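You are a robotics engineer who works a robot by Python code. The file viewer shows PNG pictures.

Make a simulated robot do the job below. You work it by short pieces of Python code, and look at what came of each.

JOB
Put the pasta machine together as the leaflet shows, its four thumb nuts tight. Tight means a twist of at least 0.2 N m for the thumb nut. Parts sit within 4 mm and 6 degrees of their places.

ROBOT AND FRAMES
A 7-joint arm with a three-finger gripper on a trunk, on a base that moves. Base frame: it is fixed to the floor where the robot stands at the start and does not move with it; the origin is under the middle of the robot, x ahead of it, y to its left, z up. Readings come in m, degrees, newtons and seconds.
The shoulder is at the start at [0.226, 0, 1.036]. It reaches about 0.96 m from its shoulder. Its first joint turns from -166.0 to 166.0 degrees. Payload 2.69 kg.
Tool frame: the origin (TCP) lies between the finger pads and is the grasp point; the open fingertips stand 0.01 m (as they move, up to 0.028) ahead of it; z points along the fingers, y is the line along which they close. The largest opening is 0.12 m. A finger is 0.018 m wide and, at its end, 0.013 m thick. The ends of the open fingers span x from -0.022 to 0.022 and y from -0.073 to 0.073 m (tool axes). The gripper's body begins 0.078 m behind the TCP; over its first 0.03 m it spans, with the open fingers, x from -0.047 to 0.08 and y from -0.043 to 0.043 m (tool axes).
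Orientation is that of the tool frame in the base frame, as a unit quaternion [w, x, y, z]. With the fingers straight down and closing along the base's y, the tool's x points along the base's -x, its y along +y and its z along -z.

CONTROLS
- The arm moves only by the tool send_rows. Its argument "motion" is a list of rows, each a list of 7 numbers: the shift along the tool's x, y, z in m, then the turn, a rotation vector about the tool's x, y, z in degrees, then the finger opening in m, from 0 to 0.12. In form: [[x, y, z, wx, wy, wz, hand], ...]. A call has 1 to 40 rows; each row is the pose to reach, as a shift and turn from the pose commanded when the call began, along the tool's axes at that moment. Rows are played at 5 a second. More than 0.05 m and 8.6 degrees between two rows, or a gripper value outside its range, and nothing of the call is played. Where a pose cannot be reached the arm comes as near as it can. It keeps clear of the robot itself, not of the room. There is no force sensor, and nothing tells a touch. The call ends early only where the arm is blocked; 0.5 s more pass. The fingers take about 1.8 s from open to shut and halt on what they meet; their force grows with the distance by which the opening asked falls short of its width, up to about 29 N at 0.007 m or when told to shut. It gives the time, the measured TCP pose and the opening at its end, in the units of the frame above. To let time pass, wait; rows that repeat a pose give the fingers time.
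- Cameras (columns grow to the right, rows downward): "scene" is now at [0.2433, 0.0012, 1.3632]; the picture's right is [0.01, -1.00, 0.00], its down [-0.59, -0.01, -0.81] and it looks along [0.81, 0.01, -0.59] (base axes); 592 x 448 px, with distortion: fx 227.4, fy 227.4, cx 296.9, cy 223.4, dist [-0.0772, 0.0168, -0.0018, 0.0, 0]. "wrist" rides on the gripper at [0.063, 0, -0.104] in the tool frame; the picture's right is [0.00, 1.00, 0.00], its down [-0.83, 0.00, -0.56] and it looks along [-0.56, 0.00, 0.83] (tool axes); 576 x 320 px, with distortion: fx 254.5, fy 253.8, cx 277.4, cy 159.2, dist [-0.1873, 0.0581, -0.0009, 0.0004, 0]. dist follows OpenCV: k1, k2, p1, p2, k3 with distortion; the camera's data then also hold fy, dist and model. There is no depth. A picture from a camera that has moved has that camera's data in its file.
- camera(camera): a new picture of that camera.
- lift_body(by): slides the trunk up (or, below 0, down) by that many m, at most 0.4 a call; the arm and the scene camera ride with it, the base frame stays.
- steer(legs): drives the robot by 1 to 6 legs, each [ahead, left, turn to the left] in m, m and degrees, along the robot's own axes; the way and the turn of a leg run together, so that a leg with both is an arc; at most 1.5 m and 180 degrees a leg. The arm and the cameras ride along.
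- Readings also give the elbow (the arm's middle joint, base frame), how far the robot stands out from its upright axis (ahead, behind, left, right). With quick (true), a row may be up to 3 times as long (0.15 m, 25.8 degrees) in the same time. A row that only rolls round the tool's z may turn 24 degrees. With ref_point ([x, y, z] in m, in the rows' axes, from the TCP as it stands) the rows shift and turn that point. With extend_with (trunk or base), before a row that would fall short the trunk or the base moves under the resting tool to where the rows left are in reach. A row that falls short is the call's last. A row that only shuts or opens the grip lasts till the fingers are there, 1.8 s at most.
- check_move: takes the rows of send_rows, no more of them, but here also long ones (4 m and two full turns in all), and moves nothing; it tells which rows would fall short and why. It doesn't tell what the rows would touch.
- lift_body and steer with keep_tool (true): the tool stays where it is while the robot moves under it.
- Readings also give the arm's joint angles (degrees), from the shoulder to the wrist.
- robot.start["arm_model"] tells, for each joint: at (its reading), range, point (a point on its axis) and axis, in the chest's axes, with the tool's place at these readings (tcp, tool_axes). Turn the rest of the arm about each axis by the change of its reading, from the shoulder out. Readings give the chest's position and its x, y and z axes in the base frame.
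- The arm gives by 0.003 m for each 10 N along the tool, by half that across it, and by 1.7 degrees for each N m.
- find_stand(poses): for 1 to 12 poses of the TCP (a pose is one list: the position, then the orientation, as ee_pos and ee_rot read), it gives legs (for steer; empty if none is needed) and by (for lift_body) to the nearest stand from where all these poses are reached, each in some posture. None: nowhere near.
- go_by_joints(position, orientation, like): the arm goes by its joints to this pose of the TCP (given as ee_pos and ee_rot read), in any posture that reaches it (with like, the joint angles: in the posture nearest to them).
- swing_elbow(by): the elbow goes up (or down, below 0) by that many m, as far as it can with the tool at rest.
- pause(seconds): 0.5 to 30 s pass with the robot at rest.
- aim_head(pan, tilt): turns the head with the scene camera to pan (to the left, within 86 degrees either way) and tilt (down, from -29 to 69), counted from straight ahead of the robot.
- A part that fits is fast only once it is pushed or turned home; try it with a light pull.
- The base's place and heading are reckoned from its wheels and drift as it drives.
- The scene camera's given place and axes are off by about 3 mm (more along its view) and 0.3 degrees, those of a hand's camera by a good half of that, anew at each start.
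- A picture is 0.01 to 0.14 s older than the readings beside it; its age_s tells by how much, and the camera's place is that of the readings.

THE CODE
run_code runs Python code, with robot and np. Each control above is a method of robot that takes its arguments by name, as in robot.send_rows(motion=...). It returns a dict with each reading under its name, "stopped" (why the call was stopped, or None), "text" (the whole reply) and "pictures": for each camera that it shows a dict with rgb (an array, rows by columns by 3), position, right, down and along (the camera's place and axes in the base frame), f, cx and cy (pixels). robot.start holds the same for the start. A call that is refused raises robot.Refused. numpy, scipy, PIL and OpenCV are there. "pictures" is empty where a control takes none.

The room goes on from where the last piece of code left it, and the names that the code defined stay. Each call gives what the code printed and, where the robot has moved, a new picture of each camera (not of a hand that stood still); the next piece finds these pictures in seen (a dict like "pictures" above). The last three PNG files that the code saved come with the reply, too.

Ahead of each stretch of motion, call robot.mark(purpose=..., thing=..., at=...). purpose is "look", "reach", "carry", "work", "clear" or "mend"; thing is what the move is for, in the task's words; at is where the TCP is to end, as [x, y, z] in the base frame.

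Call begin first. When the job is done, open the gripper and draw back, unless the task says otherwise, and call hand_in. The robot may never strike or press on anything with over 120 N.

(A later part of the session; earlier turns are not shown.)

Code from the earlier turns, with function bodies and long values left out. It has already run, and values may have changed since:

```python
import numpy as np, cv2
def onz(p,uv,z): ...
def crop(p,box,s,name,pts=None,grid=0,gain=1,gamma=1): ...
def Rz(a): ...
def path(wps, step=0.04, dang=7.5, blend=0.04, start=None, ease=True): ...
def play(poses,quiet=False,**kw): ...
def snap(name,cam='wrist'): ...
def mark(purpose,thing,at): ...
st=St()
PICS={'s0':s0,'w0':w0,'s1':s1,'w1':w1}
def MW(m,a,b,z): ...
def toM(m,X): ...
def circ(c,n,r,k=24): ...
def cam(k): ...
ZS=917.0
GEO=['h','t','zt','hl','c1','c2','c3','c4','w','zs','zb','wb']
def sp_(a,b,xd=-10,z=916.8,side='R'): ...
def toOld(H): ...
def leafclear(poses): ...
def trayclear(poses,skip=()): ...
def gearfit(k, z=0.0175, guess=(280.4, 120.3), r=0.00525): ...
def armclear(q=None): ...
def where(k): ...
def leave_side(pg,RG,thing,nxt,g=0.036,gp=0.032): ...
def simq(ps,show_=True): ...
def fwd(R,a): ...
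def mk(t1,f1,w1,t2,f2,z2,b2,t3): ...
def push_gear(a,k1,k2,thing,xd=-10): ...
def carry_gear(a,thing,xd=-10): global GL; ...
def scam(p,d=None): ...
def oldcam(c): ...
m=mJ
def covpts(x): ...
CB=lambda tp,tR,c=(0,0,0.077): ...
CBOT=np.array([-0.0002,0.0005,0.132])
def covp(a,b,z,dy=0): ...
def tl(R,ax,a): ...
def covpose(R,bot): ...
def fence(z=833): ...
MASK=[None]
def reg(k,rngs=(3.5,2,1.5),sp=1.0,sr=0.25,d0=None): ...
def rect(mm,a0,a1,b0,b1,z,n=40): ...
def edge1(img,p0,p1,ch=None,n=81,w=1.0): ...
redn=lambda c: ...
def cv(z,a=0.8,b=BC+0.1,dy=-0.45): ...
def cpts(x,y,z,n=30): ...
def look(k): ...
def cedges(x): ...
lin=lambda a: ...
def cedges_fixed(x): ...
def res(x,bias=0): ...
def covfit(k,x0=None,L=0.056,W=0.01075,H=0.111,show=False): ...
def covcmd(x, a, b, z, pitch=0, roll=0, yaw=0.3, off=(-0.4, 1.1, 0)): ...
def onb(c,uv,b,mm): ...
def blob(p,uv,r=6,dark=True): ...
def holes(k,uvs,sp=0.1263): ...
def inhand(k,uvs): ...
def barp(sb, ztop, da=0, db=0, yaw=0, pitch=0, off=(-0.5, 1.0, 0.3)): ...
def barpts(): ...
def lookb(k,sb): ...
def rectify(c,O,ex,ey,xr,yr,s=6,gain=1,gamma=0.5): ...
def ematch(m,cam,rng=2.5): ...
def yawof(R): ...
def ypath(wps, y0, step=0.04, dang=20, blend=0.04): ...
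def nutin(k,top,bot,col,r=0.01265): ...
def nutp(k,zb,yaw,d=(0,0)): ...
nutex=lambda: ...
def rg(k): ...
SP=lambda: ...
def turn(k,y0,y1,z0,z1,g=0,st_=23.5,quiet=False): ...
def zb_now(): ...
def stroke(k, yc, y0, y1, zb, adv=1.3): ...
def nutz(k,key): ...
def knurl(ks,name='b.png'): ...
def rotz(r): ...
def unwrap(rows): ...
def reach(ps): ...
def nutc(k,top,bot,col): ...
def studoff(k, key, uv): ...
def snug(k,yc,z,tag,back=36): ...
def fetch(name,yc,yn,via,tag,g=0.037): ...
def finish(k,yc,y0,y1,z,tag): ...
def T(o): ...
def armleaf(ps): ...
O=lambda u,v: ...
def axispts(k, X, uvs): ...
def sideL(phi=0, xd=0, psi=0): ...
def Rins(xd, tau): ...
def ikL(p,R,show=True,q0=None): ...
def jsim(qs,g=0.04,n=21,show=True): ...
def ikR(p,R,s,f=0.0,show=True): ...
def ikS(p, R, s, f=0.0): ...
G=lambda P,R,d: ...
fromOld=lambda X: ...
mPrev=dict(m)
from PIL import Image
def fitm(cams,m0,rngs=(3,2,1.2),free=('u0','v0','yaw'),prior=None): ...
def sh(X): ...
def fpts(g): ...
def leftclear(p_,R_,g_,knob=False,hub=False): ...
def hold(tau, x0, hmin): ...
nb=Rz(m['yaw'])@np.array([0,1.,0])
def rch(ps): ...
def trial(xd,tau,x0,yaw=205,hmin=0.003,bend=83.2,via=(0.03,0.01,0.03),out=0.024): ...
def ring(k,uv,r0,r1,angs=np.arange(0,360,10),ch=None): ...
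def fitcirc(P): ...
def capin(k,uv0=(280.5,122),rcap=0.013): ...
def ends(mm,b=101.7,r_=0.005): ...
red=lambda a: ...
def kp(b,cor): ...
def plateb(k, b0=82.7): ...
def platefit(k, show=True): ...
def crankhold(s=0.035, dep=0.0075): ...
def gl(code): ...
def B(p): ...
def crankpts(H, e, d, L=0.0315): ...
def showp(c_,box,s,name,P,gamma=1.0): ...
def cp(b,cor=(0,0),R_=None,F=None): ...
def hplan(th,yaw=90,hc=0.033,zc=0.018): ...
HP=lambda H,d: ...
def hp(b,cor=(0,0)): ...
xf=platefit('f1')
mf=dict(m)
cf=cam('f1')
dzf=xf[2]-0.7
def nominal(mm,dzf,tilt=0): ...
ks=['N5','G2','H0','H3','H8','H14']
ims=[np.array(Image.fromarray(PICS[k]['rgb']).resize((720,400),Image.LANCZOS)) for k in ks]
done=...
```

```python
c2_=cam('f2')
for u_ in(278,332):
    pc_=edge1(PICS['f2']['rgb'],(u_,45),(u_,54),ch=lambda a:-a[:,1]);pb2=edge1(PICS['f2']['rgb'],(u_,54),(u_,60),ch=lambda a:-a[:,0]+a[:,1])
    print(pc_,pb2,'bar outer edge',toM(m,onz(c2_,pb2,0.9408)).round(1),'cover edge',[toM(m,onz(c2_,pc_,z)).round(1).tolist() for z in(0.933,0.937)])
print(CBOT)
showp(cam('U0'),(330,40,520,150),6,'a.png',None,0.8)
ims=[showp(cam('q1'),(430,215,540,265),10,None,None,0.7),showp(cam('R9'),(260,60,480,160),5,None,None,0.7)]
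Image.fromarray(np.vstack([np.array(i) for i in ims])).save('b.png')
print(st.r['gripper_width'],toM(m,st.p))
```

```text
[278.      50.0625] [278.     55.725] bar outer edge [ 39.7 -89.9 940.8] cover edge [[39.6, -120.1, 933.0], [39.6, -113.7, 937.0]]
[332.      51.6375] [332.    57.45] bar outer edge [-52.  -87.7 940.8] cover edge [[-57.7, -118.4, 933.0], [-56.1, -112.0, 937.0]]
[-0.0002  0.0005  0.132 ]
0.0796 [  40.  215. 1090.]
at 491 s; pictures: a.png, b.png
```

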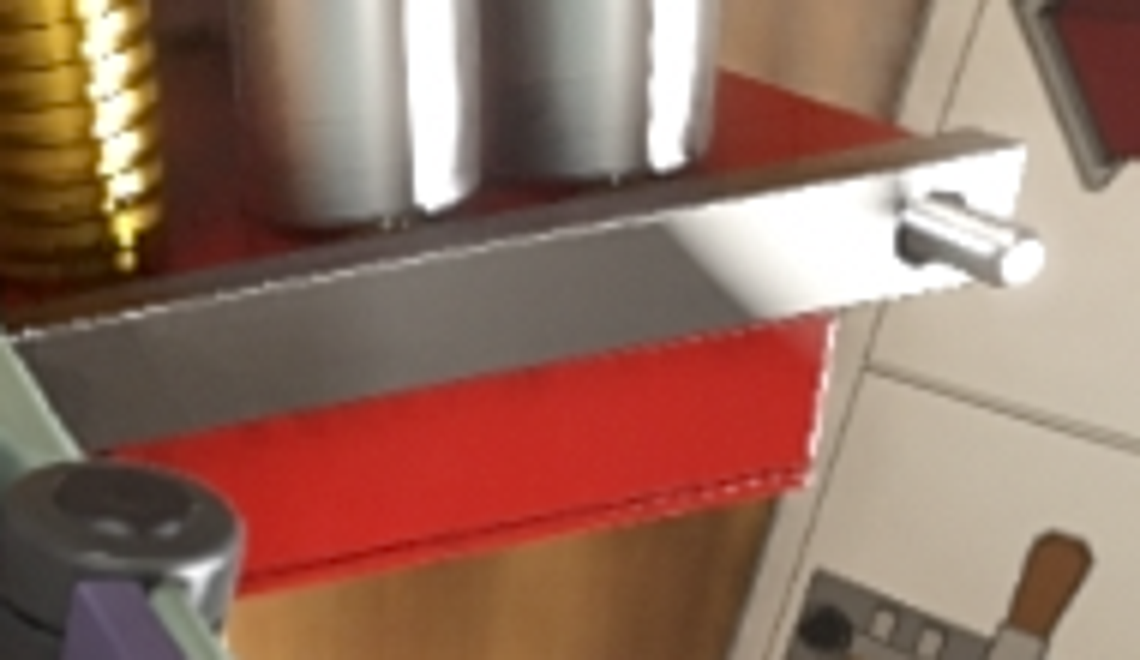

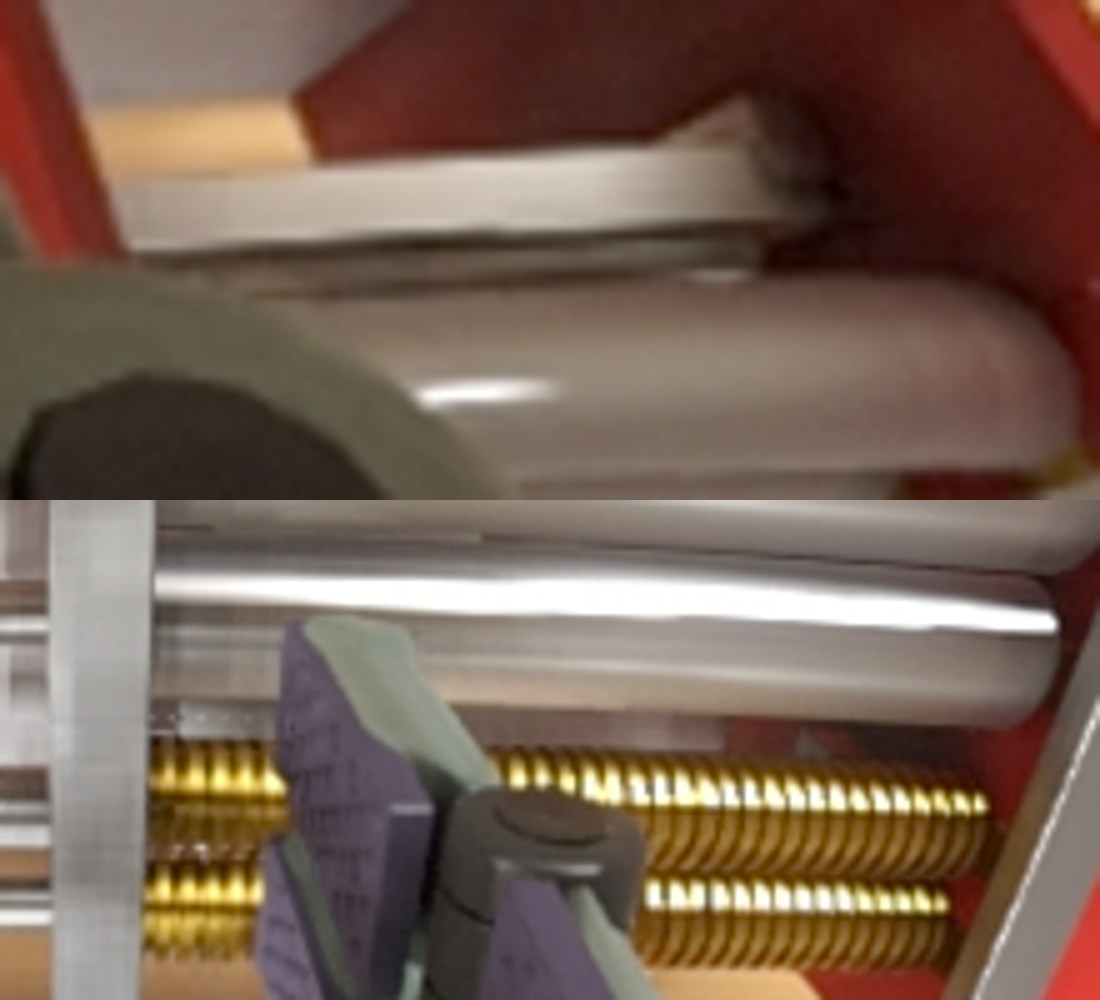

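```python
cu=cam('U0');f=lambda x,y:(330+x/6-0.5,40+y/6-0.5)
bb=toM(mPrev,onz(cu,f(550,361),0.9408));print(bb.round(1))
for z in(0.933,0.937,0.940,0.943): 
    e0=toM(mPrev,onz(cu,f(600,527),z))[1]-bb[1]
    e1=np.mean([toM(m,onz(c2_,a,z))[1]-toM(m,onz(c2_,b,0.9408))[1] for a,b in(((278,50.06),(278,55.7)),((332,51.6),(332,57.45)))])
    print(z,'before %.1f now %.1f'%(e0,e1))
```

```text
[ 21.1 -85.7 940.8]
0.933 before -25.5 now -30.5
0.937 before -22.9 now -24.1
0.94 before -21.0 now -19.3
0.943 before -19.0 now -14.5
at 491 s; pictures: none, as the robot has not moved
```

```python
c9_=cam('R9');im9=PICS['R9']['rgb']
out=[]
for y_,x_ in((70,541),(110,521),(140,505)):
    pe=edge1(im9,(x_-6,y_),(x_+8,y_),ch=lambda a:a[:,1]);pb3=edge1(im9,(x_-32,y_),(x_-6,y_),ch=lambda a:a[:,0]-1.5*a[:,1]);out.append((pe,pb3))
    bb=toM(mPrev,onz(c9_,pb3,0.9408));print(pe,pb3,bb.round(1),[round(toM(mPrev,onz(c9_,pe,z))[1]-bb[1],1) for z in(0.933,0.937,0.940,0.943)])
showp(c9_,(460,20,576,180),6,'a.png',None,0.8)
```

```text
[535.525  70.   ] [509.65  70.  ] [ 35.3 -87.8 940.8] [np.float64(-28.5), np.float64(-24.0), np.float64(-20.6), np.float64(-17.2)]
[522.525 110.   ] [490.625 110.   ] [  4.  -87.6 940.8] [np.float64(-38.1), np.float64(-33.4), np.float64(-29.8), np.float64(-26.3)]
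[499.525 140.   ] [476.9 140. ] [-23.2 -87.5 940.8] [np.float64(-31.8), np.float64(-27.2), np.float64(-23.8), np.float64(-20.4)]
at 491 s; pictures: a.png
```

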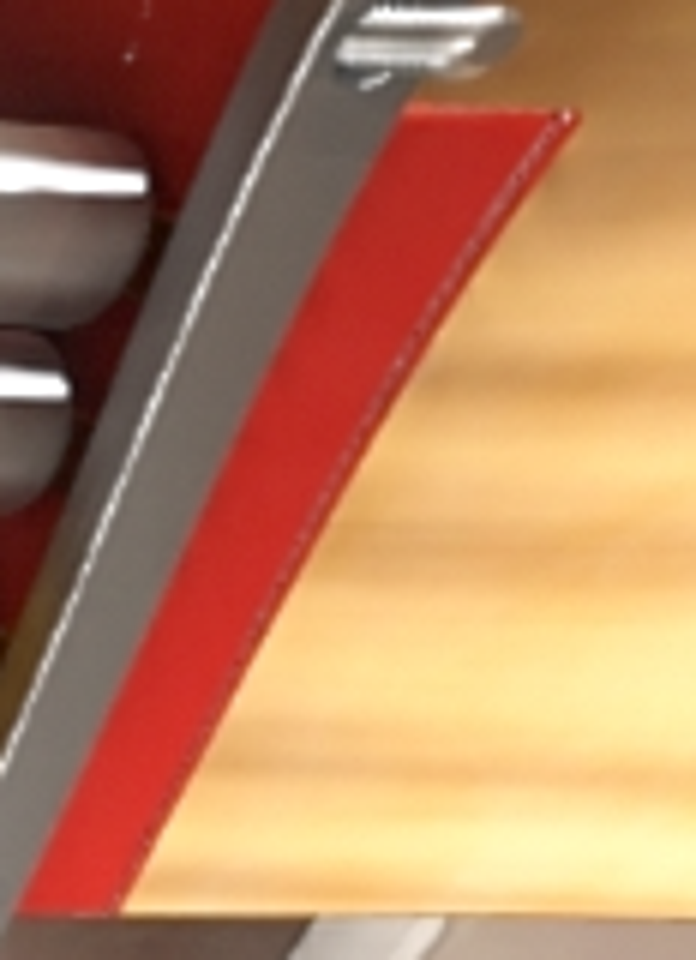

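Request:
hand_in()

```text
Handed in.
```

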